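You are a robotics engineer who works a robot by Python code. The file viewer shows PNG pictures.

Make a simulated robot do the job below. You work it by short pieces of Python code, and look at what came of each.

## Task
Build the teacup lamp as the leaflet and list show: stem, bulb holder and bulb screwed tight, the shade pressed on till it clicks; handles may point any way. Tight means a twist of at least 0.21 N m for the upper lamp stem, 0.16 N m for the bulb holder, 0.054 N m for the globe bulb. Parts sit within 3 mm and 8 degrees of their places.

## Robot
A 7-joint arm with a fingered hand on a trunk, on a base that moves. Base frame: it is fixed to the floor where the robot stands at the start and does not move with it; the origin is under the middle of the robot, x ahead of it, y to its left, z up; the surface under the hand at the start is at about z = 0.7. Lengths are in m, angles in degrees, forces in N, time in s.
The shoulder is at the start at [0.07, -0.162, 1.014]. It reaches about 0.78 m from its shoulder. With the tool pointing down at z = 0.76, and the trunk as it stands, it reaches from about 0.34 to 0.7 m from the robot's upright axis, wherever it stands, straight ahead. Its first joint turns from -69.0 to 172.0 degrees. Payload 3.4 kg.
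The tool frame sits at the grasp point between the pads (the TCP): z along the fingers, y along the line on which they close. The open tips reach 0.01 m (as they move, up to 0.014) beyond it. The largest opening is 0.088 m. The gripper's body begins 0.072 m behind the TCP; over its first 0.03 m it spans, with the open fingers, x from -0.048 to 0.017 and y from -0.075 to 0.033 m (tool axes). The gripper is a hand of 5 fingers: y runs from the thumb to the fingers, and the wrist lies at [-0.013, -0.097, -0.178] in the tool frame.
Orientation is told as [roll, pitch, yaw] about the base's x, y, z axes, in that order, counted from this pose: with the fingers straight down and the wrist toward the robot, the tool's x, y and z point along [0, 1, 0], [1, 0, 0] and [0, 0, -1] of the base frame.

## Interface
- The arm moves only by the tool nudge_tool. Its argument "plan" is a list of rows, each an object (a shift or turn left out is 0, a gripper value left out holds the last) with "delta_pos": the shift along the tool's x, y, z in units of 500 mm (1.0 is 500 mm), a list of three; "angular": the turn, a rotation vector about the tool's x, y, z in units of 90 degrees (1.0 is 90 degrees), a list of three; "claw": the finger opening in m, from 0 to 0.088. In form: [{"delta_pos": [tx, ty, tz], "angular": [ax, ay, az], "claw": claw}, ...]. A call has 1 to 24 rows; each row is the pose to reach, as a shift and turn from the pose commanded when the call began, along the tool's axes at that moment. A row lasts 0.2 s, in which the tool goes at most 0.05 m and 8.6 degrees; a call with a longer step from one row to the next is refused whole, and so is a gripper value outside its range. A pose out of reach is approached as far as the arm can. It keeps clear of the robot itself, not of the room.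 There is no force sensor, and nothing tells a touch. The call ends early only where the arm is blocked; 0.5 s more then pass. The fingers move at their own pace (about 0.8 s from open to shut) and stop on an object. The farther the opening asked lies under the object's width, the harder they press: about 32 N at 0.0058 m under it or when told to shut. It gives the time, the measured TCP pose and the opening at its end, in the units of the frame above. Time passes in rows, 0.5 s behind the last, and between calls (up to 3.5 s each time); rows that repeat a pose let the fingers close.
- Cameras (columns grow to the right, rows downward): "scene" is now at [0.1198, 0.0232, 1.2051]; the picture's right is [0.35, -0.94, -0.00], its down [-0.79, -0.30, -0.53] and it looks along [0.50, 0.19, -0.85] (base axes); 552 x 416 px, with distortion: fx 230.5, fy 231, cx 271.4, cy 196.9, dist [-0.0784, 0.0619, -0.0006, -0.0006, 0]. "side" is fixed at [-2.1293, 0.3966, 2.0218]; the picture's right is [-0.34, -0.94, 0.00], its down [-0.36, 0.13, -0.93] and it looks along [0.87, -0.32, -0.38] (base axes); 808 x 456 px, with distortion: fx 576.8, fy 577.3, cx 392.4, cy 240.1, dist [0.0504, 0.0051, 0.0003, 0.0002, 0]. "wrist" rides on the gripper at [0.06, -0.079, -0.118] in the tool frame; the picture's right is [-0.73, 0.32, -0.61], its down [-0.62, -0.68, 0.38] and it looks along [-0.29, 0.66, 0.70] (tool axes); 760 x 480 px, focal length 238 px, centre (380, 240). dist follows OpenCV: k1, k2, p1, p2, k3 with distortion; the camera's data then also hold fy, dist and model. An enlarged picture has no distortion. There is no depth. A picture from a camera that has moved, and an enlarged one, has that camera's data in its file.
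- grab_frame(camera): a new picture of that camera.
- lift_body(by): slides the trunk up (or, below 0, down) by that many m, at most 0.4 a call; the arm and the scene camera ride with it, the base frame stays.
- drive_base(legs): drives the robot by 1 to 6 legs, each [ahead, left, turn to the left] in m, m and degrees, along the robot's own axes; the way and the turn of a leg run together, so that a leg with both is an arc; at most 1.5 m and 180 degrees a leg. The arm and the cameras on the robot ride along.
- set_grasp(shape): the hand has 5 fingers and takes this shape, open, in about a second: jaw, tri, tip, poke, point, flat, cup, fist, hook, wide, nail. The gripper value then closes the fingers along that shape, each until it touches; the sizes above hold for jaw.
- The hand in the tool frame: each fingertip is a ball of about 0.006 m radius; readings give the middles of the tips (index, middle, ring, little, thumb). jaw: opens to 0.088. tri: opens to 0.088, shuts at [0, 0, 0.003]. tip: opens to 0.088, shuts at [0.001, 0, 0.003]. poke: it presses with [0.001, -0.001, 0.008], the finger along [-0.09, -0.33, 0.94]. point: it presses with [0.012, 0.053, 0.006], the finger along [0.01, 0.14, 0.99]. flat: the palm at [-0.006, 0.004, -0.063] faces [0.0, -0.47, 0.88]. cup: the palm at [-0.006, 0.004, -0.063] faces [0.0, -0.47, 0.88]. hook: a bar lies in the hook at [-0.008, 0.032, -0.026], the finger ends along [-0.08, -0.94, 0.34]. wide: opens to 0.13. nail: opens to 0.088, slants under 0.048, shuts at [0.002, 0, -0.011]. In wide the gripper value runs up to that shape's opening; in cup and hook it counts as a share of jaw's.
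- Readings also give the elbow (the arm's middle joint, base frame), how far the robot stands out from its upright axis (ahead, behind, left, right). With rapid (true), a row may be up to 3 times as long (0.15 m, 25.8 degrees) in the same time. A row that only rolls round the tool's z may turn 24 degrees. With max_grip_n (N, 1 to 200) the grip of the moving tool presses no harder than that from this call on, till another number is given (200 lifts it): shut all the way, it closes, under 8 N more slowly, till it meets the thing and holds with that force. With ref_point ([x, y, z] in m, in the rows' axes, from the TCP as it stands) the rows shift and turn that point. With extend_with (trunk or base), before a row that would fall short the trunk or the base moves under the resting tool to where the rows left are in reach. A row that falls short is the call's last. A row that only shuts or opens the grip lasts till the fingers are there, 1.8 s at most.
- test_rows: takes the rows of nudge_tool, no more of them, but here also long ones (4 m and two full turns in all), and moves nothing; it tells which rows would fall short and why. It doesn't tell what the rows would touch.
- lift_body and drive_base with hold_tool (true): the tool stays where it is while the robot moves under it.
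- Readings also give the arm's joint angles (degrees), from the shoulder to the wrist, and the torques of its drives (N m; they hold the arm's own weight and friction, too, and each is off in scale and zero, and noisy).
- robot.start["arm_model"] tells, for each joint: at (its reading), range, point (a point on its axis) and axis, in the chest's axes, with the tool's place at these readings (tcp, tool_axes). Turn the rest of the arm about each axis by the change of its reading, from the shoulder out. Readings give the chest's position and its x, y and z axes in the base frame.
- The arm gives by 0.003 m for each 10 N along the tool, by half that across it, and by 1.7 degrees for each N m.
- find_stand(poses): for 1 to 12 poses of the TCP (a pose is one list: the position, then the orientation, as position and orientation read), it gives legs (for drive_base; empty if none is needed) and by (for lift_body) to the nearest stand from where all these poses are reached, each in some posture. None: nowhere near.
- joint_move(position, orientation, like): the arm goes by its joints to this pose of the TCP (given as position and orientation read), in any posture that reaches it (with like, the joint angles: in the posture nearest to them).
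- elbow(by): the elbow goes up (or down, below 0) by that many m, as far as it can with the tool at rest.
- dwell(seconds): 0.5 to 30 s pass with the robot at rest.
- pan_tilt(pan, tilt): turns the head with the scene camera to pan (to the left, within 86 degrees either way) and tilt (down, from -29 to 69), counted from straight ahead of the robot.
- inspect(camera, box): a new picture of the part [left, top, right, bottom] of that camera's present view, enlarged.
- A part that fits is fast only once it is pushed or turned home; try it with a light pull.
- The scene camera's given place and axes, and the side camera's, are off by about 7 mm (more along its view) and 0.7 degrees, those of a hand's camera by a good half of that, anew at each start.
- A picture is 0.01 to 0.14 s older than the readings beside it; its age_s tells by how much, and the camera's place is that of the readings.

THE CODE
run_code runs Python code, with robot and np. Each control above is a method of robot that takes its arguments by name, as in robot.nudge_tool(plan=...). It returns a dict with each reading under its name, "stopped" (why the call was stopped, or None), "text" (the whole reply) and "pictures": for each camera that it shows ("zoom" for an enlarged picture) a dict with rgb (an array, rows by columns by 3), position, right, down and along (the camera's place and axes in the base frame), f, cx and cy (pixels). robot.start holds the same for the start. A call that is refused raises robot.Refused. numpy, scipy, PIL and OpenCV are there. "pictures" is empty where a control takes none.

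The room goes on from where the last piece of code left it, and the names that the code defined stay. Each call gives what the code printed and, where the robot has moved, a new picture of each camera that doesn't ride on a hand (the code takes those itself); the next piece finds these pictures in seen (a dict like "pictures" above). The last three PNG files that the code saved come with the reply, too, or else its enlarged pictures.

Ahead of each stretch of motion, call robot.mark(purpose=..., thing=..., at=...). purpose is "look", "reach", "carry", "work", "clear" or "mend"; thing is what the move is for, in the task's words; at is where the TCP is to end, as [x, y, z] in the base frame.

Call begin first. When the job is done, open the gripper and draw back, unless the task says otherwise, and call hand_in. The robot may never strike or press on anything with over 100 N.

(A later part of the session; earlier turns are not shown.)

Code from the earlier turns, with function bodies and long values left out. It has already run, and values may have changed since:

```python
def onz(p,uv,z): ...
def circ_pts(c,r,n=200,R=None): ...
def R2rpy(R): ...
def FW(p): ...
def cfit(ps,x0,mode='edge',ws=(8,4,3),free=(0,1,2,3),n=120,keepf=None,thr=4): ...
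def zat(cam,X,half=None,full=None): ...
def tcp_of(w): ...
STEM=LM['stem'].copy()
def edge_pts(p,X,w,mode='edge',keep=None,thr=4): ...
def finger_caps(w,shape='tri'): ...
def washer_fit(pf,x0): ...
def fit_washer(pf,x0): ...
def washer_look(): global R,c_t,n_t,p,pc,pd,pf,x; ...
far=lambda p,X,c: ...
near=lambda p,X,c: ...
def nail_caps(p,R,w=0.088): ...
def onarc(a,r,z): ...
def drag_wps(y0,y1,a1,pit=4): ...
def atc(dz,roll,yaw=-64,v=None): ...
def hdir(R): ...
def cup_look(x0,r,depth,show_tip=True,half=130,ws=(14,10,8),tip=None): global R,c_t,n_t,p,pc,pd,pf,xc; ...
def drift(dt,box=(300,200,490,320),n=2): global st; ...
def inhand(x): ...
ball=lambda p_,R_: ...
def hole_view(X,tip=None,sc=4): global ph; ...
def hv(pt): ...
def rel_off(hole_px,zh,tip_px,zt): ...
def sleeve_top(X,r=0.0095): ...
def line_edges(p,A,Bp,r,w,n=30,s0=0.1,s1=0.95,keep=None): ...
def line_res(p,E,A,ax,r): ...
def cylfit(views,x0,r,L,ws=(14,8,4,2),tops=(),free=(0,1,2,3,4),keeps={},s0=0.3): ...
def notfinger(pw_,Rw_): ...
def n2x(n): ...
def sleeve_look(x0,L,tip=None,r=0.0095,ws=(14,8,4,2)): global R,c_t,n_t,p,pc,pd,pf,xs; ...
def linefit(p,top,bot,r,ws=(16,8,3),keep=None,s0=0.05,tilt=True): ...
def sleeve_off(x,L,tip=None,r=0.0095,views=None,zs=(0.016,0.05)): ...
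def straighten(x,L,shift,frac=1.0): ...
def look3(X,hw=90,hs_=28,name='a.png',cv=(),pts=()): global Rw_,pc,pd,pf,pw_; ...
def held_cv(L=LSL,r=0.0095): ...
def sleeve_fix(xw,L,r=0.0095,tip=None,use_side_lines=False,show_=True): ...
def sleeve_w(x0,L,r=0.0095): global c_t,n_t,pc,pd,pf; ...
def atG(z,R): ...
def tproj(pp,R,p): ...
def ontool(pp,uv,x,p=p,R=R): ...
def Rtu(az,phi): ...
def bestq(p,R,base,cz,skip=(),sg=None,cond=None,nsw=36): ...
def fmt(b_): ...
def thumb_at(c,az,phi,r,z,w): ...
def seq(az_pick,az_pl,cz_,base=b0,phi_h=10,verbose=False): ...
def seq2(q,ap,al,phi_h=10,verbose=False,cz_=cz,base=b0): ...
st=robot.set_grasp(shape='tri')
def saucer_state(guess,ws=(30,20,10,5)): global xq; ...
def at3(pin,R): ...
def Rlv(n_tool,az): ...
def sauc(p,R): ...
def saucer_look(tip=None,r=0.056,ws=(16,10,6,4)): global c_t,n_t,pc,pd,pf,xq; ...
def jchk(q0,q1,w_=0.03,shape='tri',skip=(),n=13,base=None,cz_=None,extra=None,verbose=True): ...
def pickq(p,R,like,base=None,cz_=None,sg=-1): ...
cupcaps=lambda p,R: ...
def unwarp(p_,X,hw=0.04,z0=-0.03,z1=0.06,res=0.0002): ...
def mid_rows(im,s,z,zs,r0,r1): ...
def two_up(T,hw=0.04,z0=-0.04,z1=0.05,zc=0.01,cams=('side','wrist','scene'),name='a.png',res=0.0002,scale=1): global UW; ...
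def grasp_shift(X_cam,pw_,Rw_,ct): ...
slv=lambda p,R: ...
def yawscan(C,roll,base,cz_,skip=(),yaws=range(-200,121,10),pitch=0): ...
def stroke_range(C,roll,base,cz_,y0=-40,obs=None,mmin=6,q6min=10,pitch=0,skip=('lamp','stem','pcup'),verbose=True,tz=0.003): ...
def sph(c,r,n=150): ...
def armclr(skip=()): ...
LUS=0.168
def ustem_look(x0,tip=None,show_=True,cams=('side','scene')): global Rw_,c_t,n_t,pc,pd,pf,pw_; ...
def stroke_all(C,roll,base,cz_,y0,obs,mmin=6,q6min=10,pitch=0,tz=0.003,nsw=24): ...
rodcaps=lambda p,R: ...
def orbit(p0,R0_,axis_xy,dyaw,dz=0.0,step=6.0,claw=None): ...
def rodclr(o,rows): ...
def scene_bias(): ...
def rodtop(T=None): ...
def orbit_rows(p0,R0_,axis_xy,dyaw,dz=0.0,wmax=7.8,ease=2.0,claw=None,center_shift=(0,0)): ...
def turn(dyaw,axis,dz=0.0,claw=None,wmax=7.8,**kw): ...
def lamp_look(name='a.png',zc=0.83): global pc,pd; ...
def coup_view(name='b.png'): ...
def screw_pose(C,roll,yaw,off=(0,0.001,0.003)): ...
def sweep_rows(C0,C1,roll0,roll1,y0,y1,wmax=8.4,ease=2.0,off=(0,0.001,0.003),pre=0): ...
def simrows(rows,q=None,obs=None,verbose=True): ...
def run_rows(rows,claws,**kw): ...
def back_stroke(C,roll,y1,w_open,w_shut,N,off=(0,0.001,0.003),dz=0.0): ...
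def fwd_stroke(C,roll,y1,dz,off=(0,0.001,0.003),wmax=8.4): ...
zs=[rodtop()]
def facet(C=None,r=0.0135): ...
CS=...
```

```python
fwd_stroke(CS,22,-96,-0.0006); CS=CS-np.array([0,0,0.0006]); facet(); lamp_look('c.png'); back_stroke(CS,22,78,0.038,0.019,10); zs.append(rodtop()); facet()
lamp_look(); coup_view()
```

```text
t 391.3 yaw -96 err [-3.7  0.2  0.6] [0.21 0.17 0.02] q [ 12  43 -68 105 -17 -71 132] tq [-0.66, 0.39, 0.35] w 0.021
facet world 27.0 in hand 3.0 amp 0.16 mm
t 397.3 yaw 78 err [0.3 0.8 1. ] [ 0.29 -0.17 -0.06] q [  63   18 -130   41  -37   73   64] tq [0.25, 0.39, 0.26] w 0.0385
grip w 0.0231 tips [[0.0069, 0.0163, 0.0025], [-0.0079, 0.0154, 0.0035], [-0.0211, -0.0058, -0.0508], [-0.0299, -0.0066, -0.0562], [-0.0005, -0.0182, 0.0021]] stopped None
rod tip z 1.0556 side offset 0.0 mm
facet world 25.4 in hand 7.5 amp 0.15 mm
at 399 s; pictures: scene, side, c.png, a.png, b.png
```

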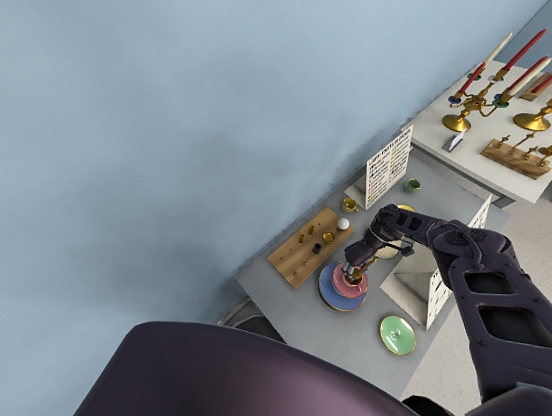

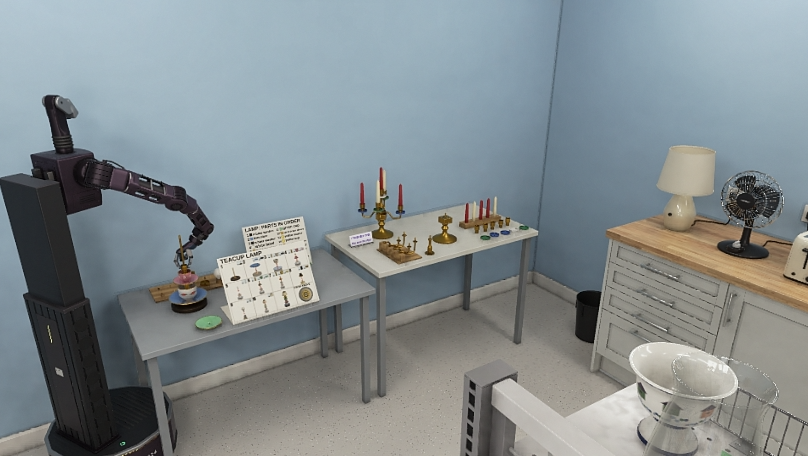

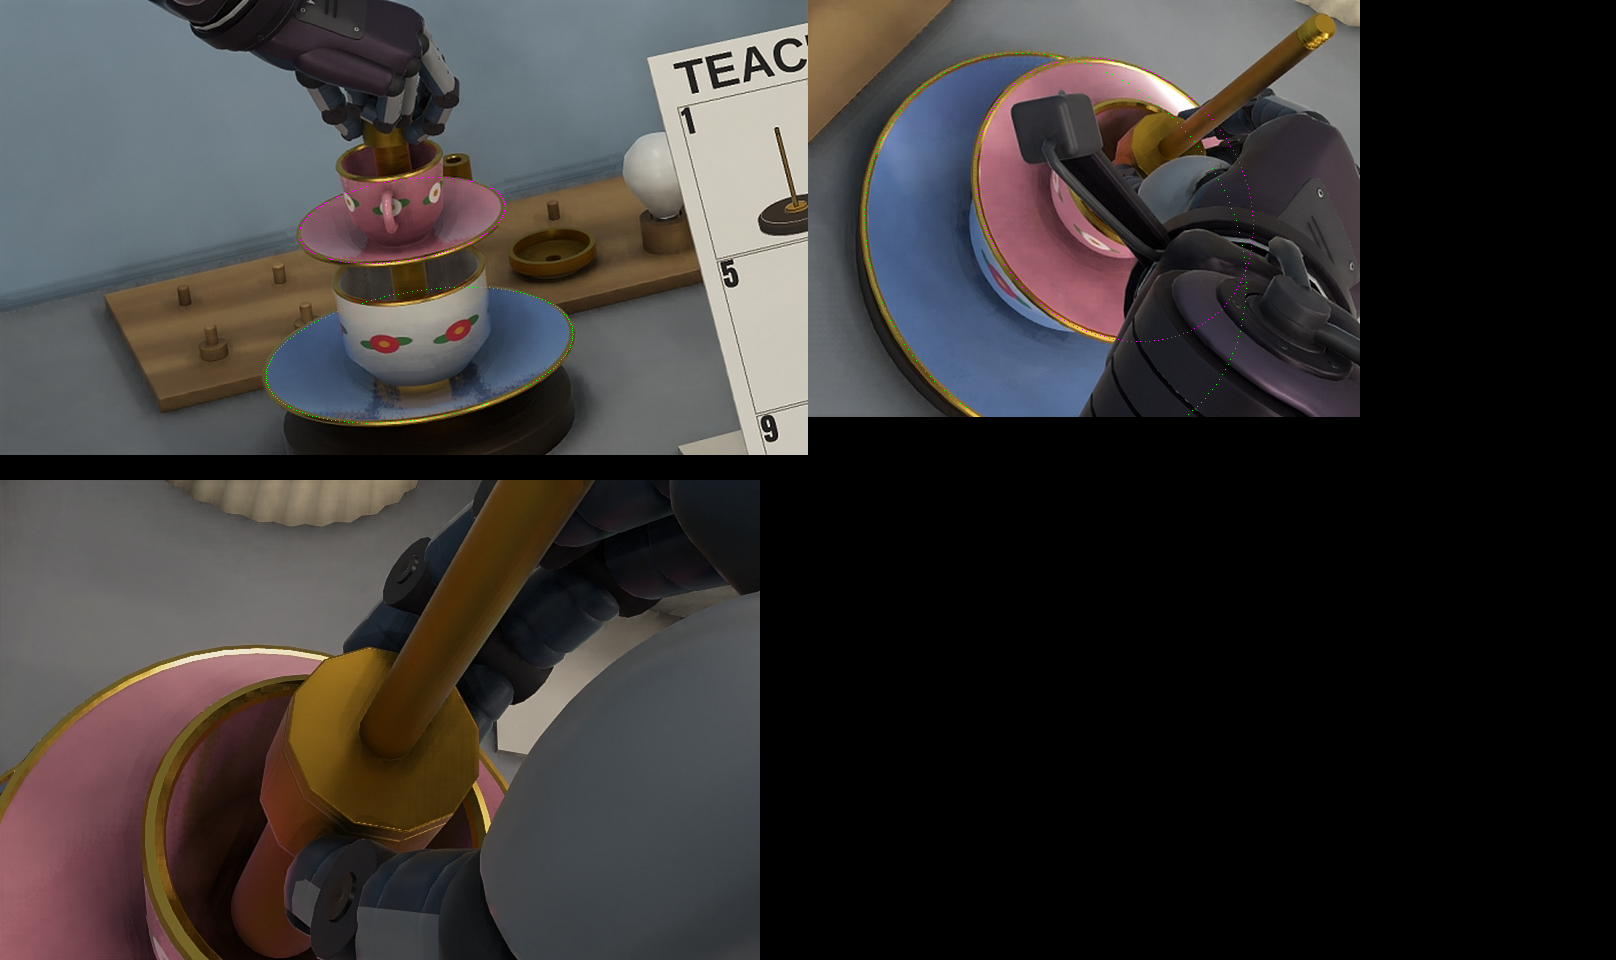

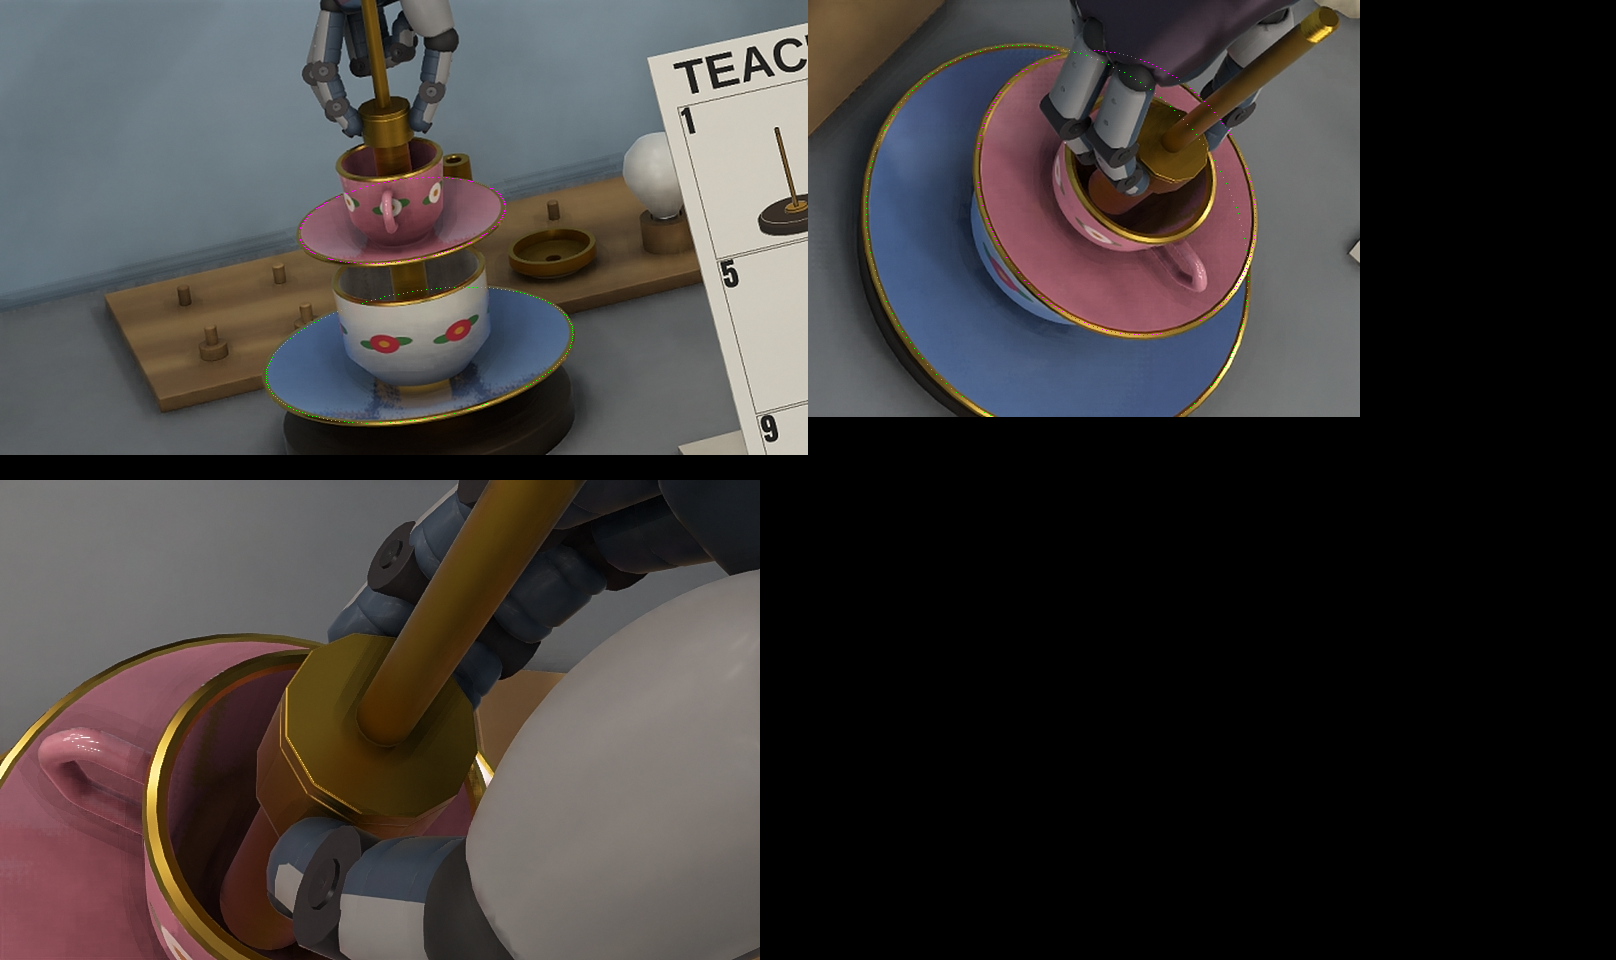

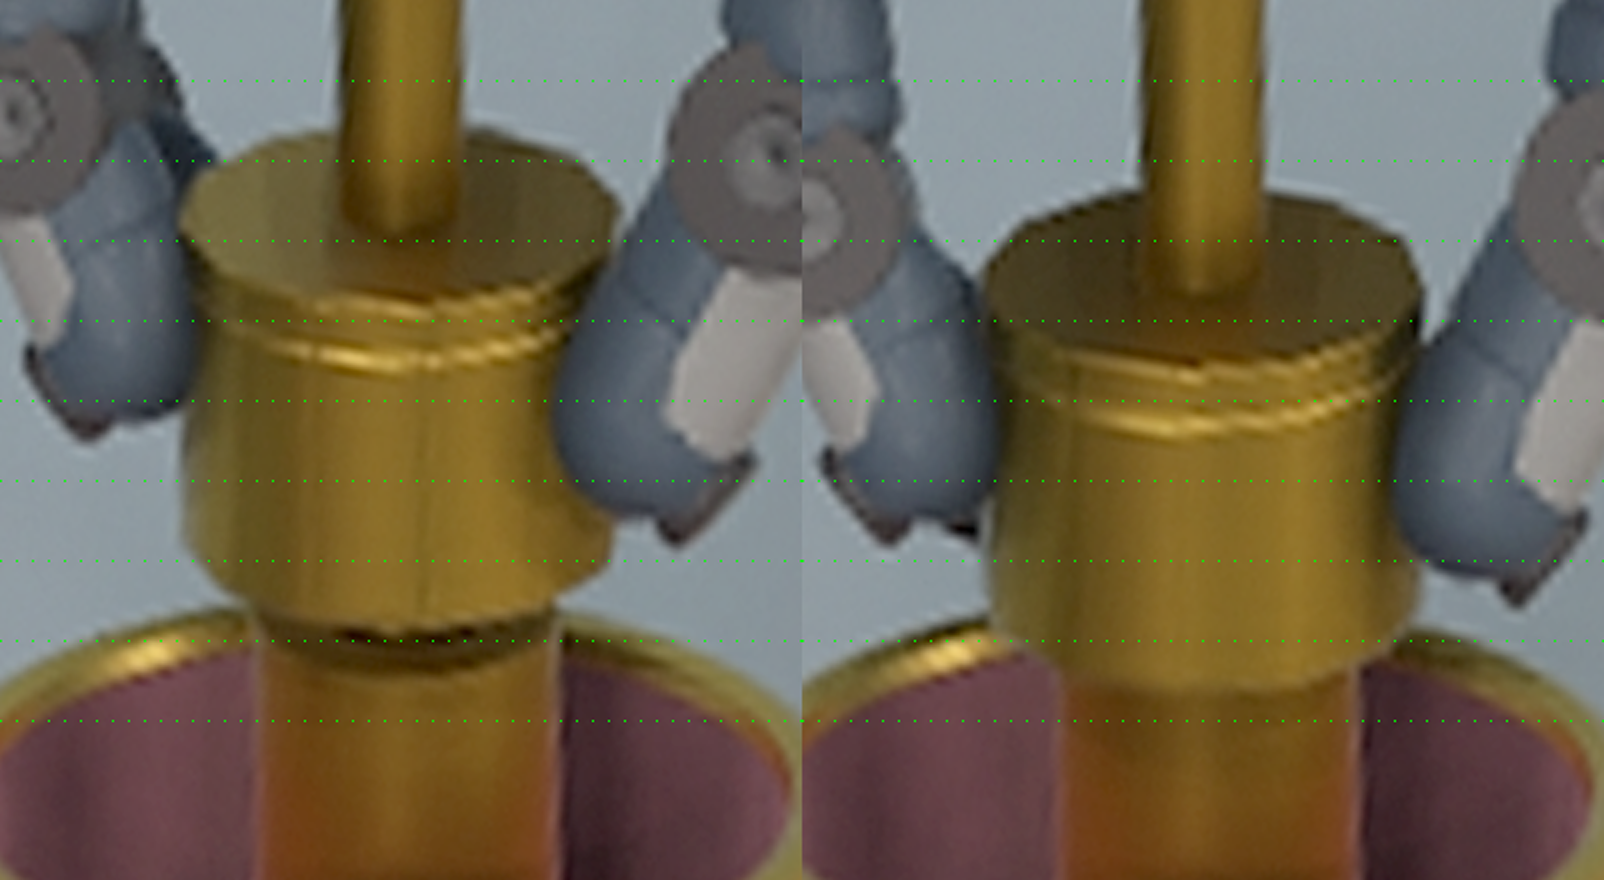

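```python
fwd_stroke(CS,22,-4,-0.0003); CS=CS-np.array([0,0,0.0003]); z_=rodtop(); facet(); print(st['fingertips']); lamp_look('c.png')
```

```text
t 401.7 yaw -4 err [-0.4 -1.3  0.9] [ 0.2   0.08 -0.11] q [  56   49 -116   80  -14   16   97] tq [0.28, 0.55, 0.32] w 0.0221
rod tip z 1.0553 side offset 0.1 mm
facet world 8.7 in hand 12.8 amp 0.15 mm
[[0.0066, 0.0165, 0.0031], [-0.0079, 0.0154, 0.0035], [-0.0214, -0.004, -0.0551], [-0.0313, -0.0048, -0.0589], [-0.001, -0.0173, 0.0024]]
at 402 s; pictures: scene, side, c.png
```

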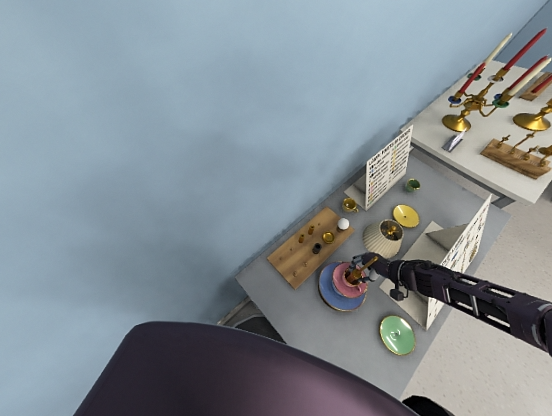

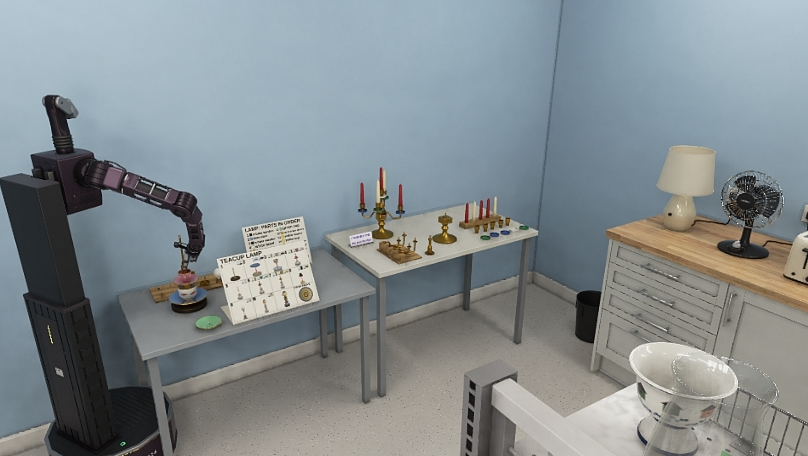

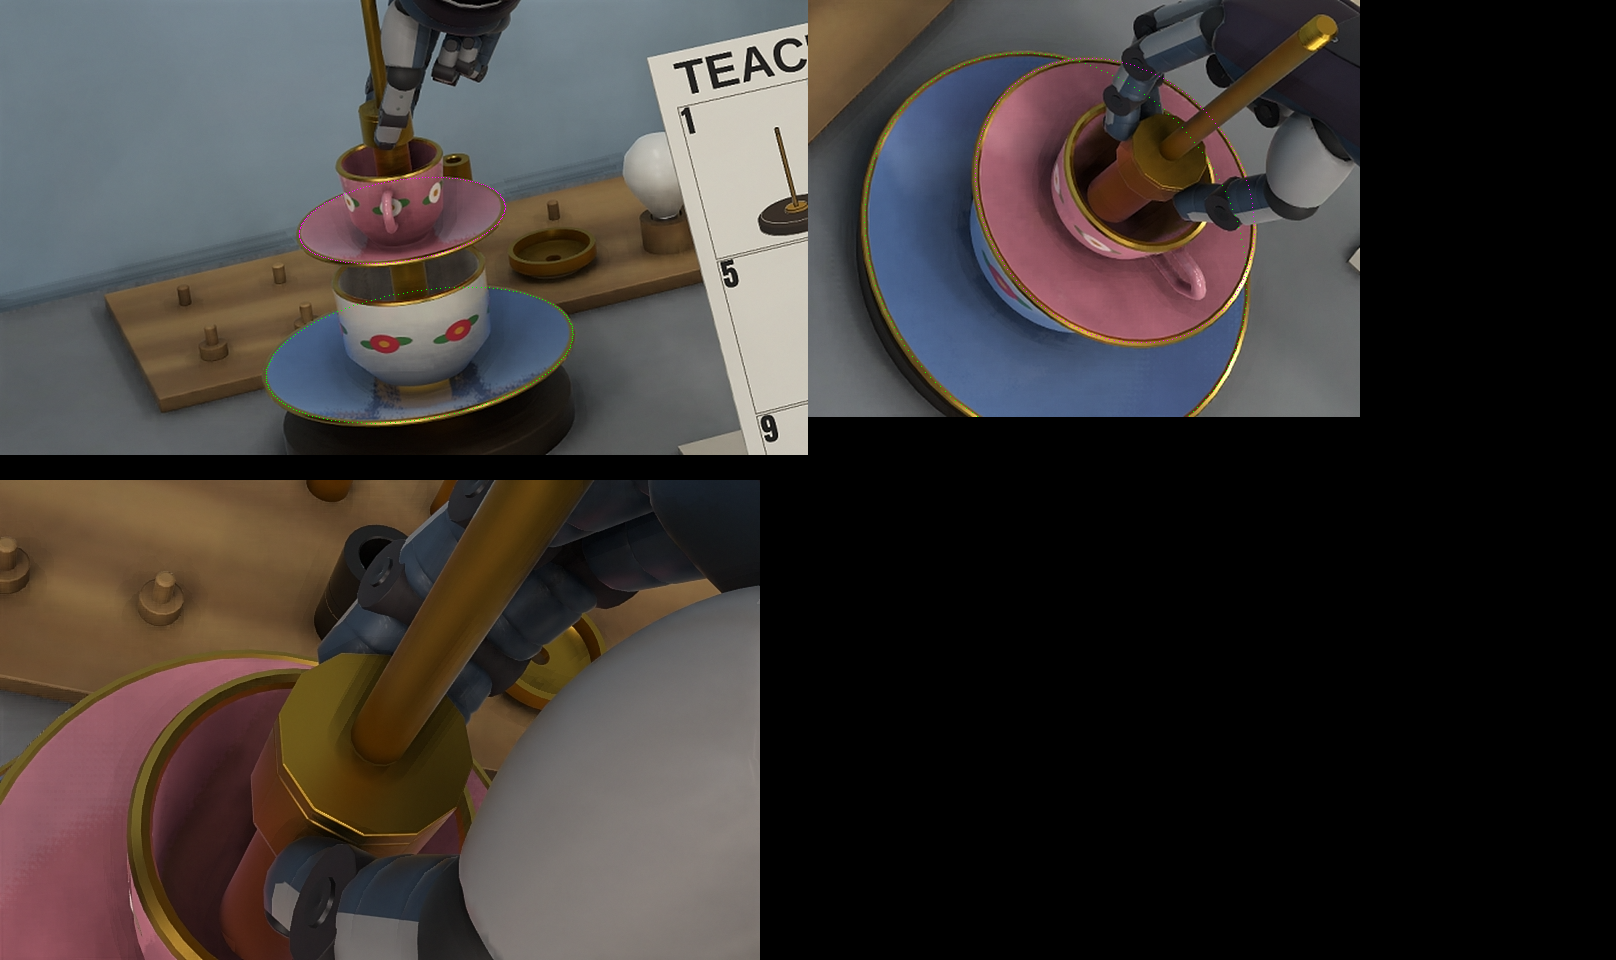

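```python
fwd_stroke(CS,22,-96,-0.0003); CS=CS-np.array([0,0,0.0003]); facet(); print(st['fingertips']); lamp_look('c.png')
```

```text
t 404.5 yaw -96 err [-2.3 -1.   1.8] [0.24 0.16 0.2 ] q [ 14  43 -71 105 -16 -71 133] tq [-0.04, 0.28, 0.22] w 0.0212
facet world 2.4 in hand 8.2 amp 0.18 mm
[[0.0073, 0.0167, 0.0038], [-0.0089, 0.0174, 0.0032], [-0.0214, -0.004, -0.0551], [-0.0313, -0.0048, -0.0589], [0.0, -0.0175, 0.0018]]
at 405 s; pictures: scene, side, c.png
```

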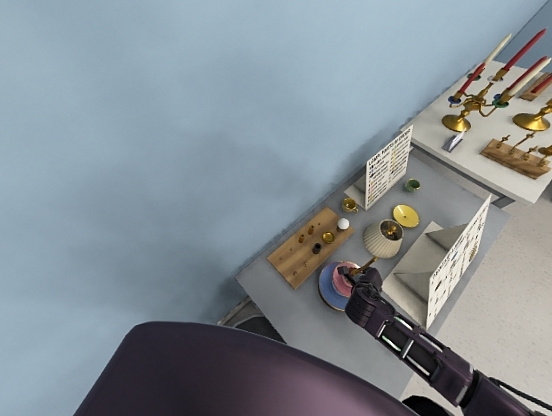

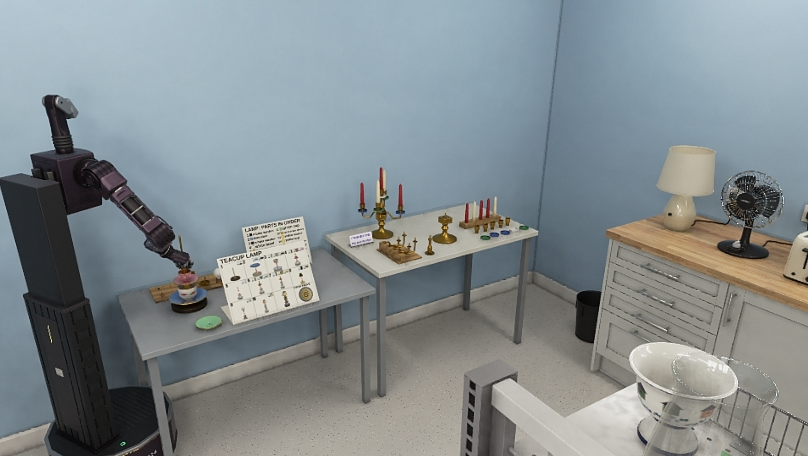

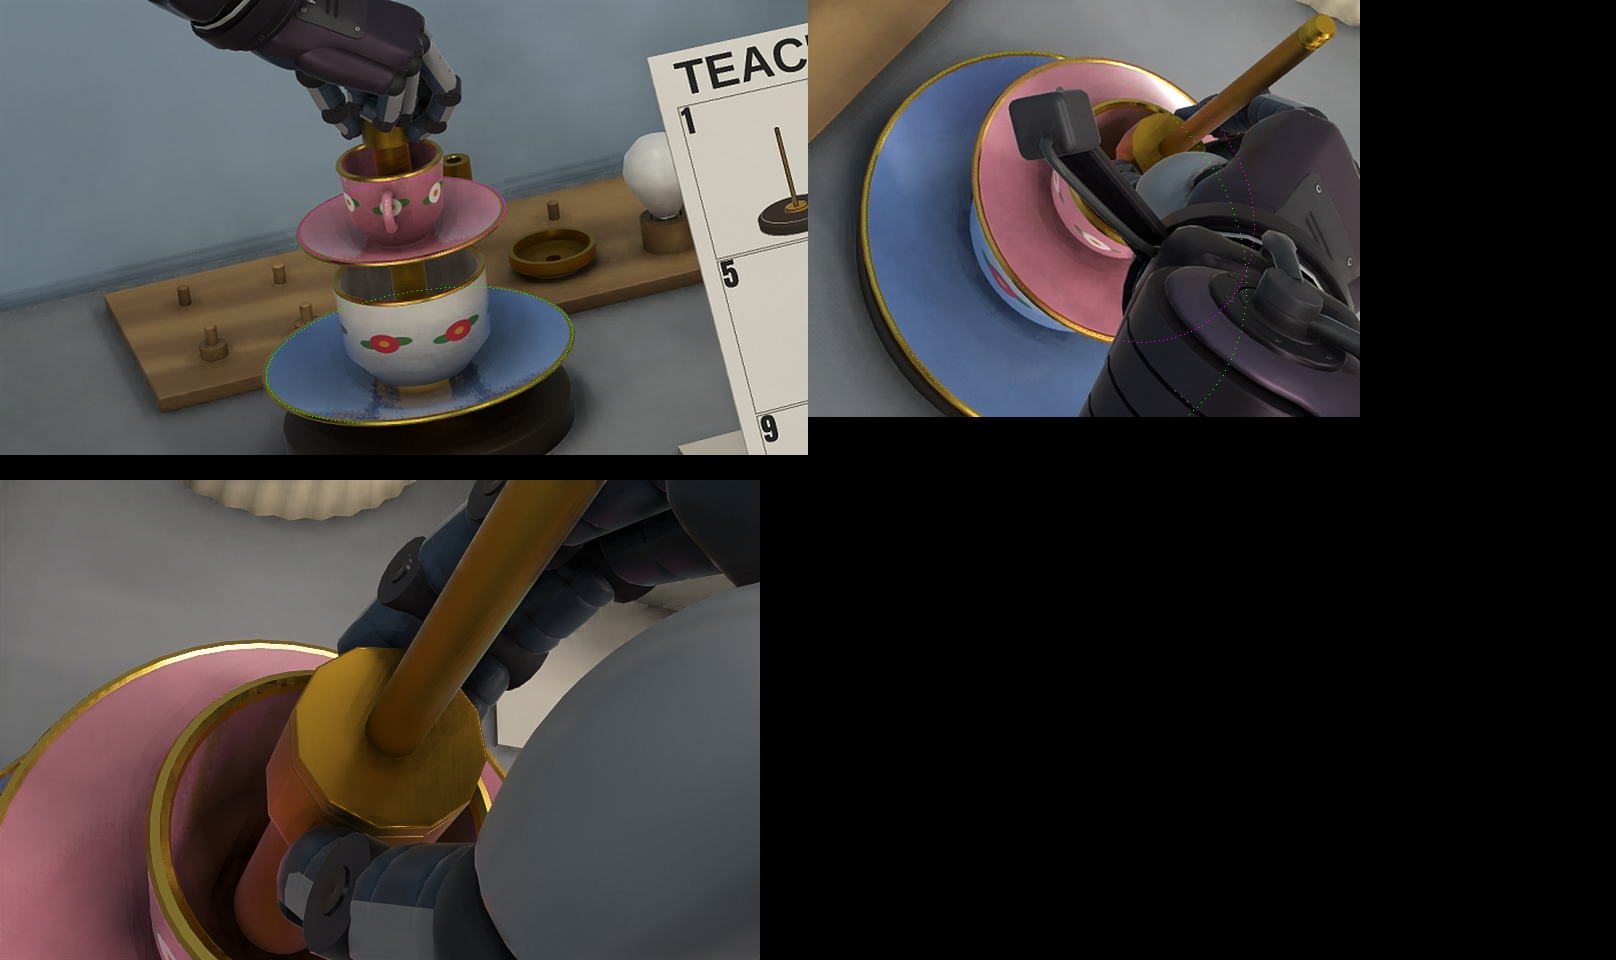

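```python
back_stroke(CS,22,78,0.038,0.019,10); zs.append(rodtop()); facet()
lamp_look(); coup_view()
```

```text
t 410.3 yaw 78 err [ 1.1 -0.2  0.8] [ 0.16 -0.27  0.02] q [  62   18 -127   40  -40   74   64] tq [0.25, 0.45, 0.24] w 0.0377
grip w 0.0221 tips [[0.007, 0.0169, 0.0036], [-0.0069, 0.0159, 0.0034], [-0.0212, -0.0059, -0.0516], [-0.0304, -0.0075, -0.057], [-0.0002, -0.0177, 0.0024]] stopped None
rod tip z 1.0550 side offset 0.0 mm
facet world 6.4 in hand 18.5 amp 0.17 mm
at 412 s; pictures: scene, side, a.png, b.png
```

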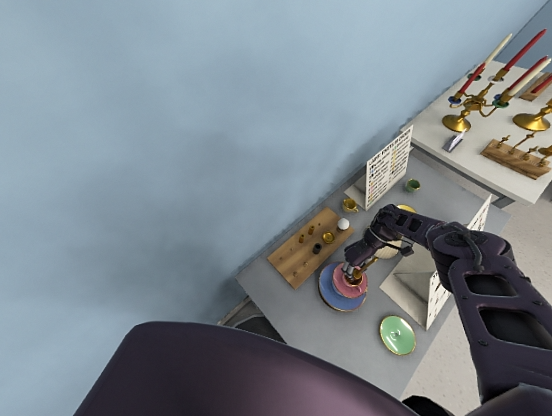

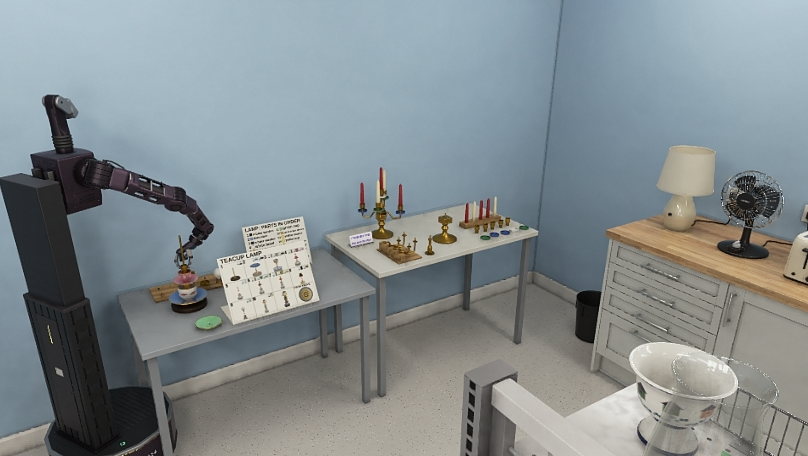

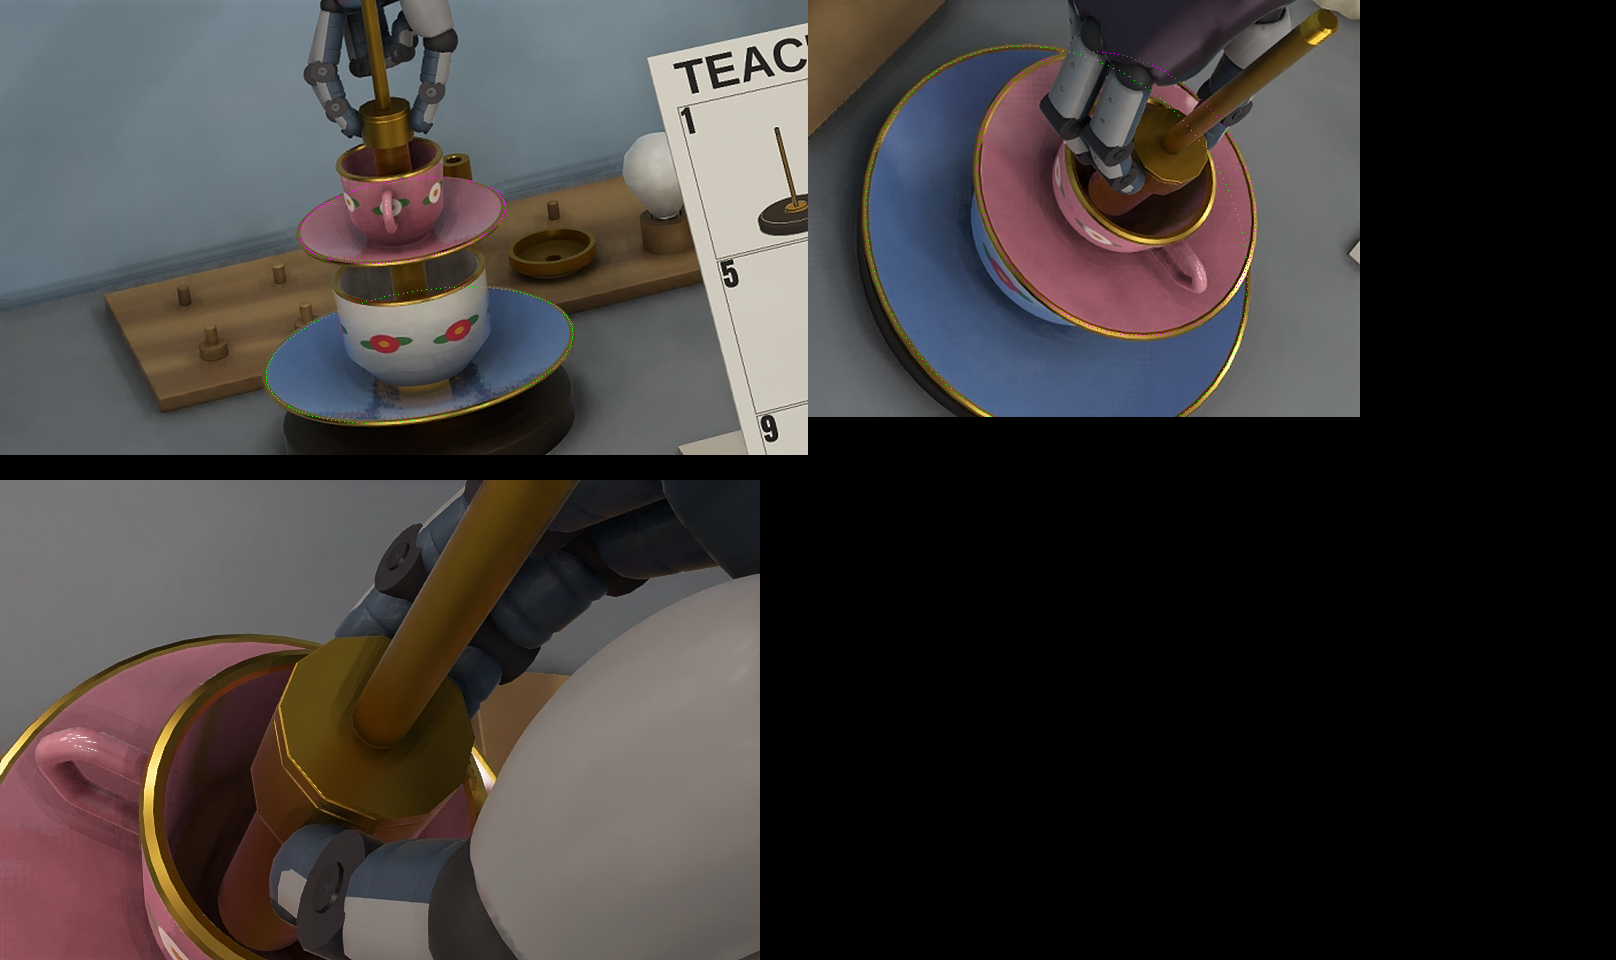

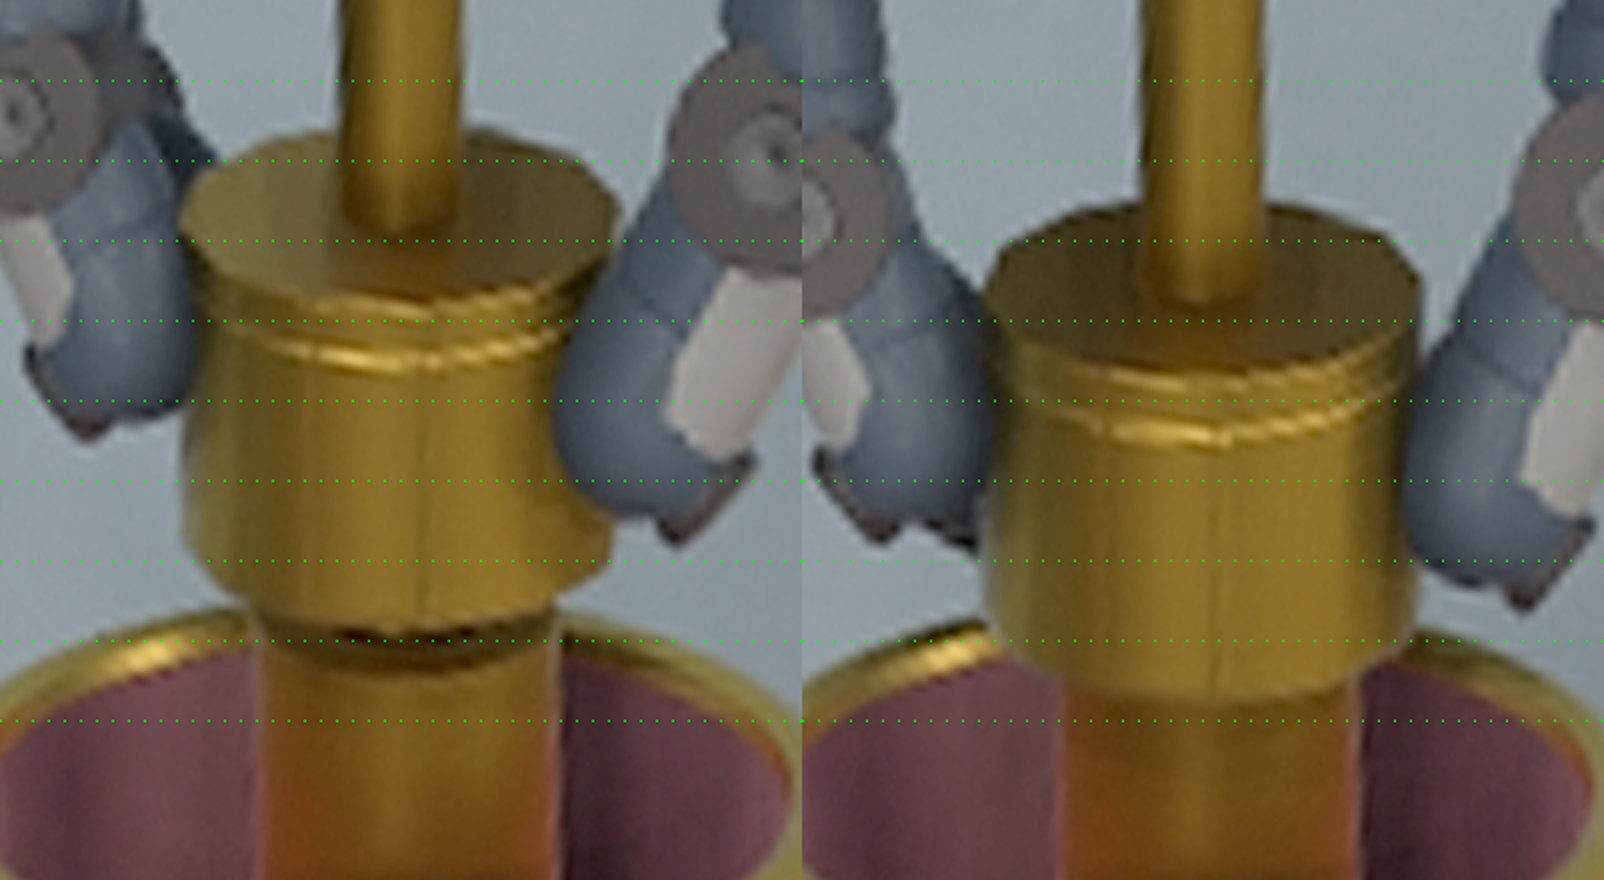

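```python
def step_turn(y1,C=None):
    fwd_stroke(CS if C is None else C,22,y1,0.0); f=facet(); print('   tips',st['fingertips'][0],st['fingertips'][1],st['fingertips'][4]); return f
f0=step_turn(52); rodtop(); lamp_look('c.png')
```

```text
t 413.6 yaw 52 err [ 0.9 -0.1  0.5] [ 0.07  0.02 -0.06] q [  62   28 -122   50  -32   61   78] tq [0.29, 0.99, 0.29] w 0.0207
facet world 14.1 in hand 22.1 amp 0.16 mm
   tips [0.007, 0.0169, 0.0036] [-0.009, 0.0163, 0.0028] [-0.0007, -0.0181, 0.0018]
rod tip z 1.0549 side offset 0.0 mm
at 414 s; pictures: scene, side, c.png
```

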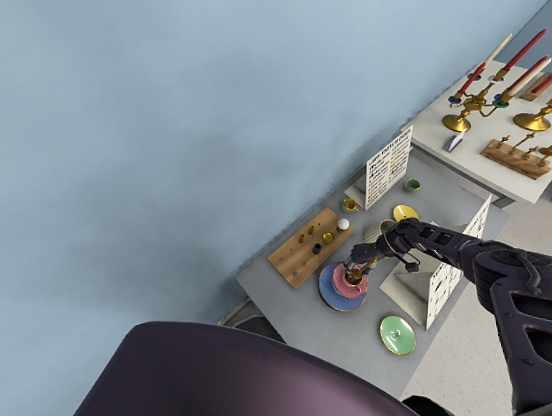

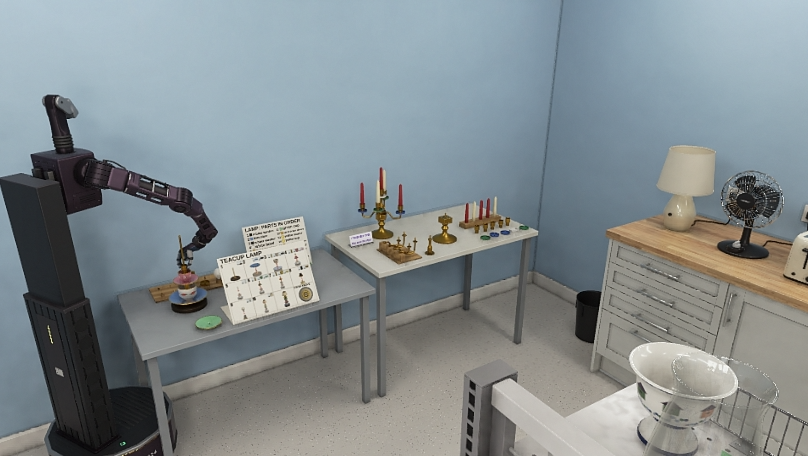

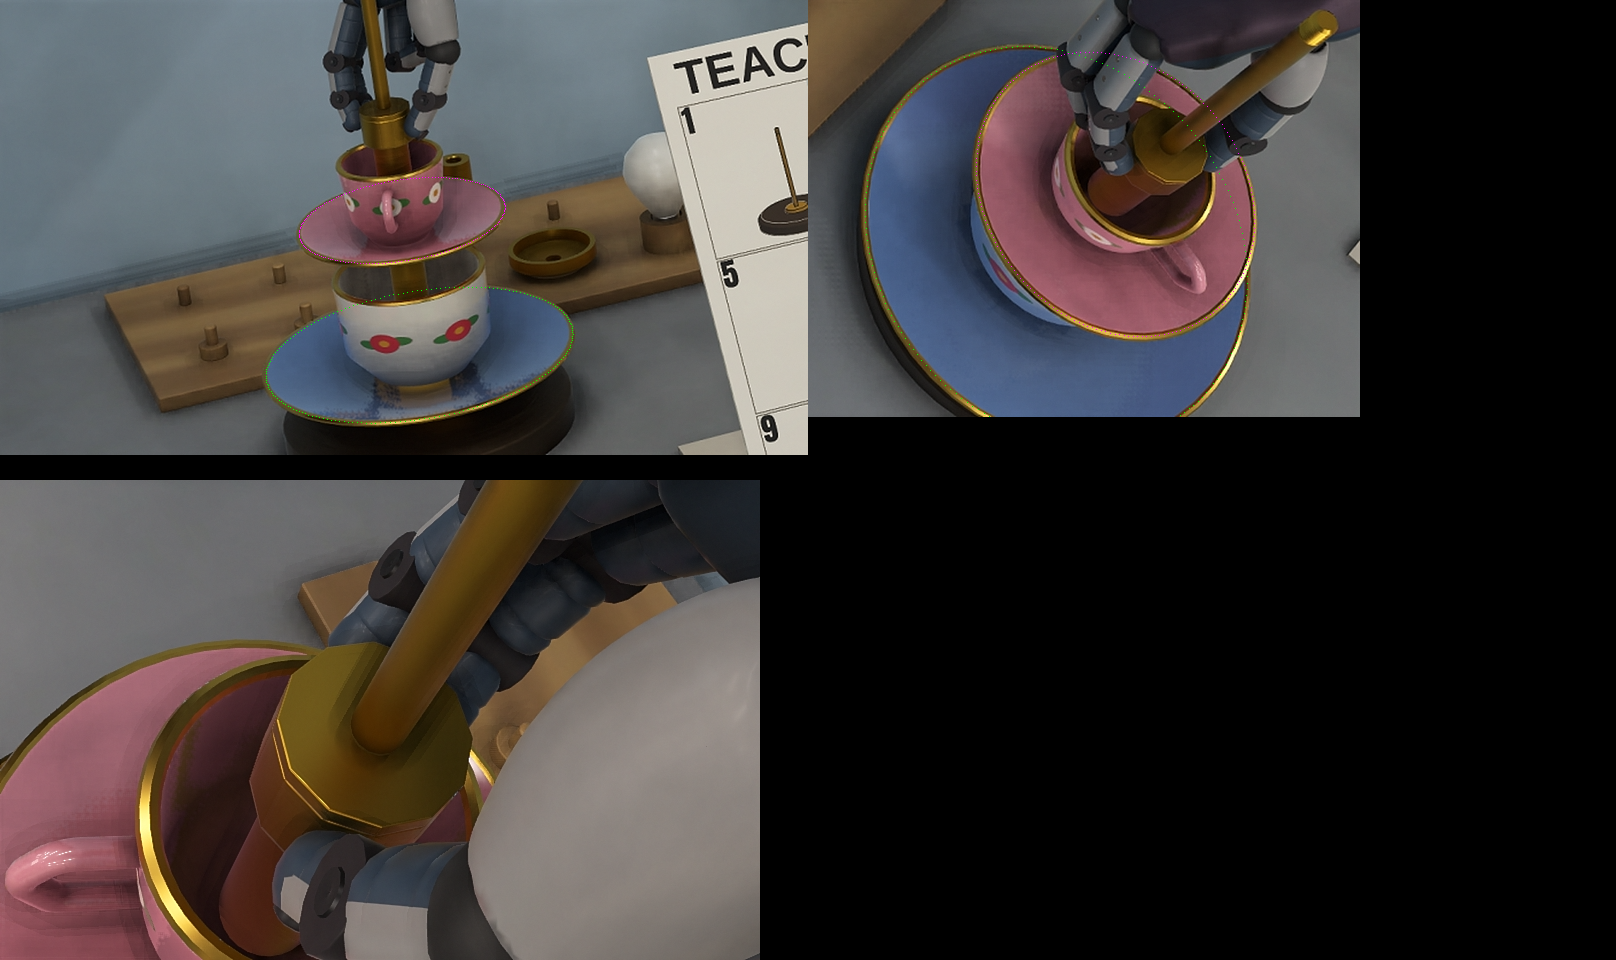

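```python
f0=step_turn(-4); rodtop(); lamp_look('c.png')
```

```text
t 415.8 yaw -4 err [ 0.2 -2.7  1.2] [0.23 0.21 0.  ] q [  56   49 -115   80  -18   17  100] tq [0.54, 0.89, 0.4] w 0.0214
facet world 17.6 in hand 21.6 amp 0.13 mm
   tips [0.007, 0.0169, 0.0036] [-0.009, 0.0163, 0.0028] [0.0003, -0.0182, 0.0023]
rod tip z 1.0547 side offset 0.0 mm
at 416 s; pictures: scene, side, c.png
```

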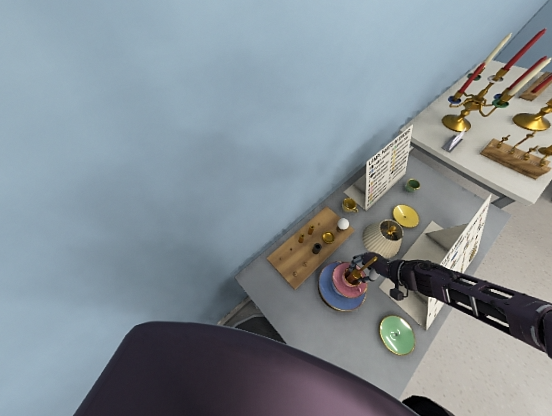

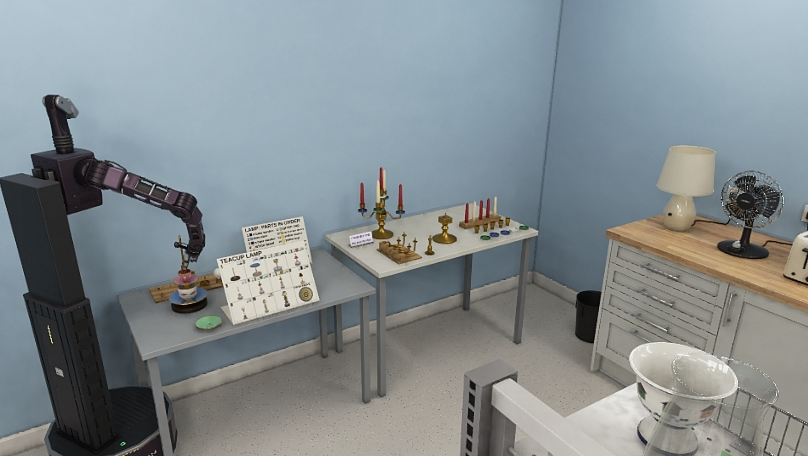

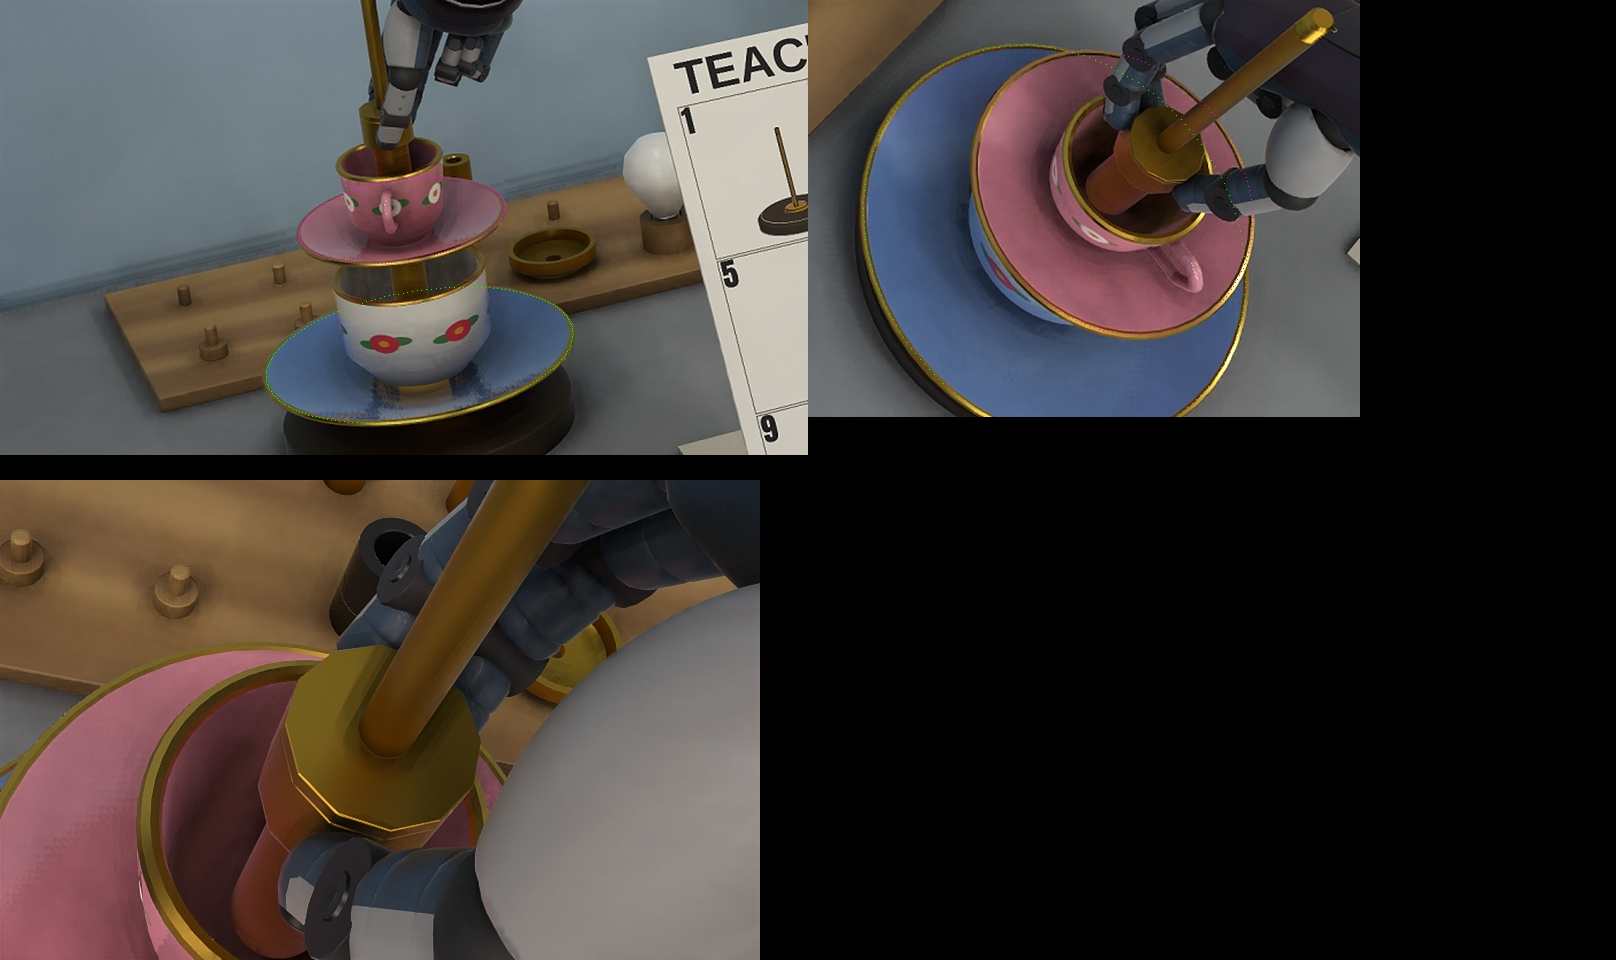

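```python
f1=step_turn(-50); lamp_look('b.png')
inh=(f1+50)%30
if abs(inh-21.6)<4:
    f2=step_turn(-96); lamp_look('c.png')
```

```text
t 417.9 yaw -50 err [-1.8 -1.9  0.7] [-0.09  0.28  0.  ] q [ 27  56 -84  99 -13 -27 110] tq [-0.03, 0.61, 0.35] w 0.0214
facet world 5.8 in hand 25.8 amp 0.13 mm
   tips [0.007, 0.0169, 0.0036] [-0.009, 0.0163, 0.0028] [-0.0013, -0.0178, 0.0022]
at 418 s; pictures: scene, side, b.png
```

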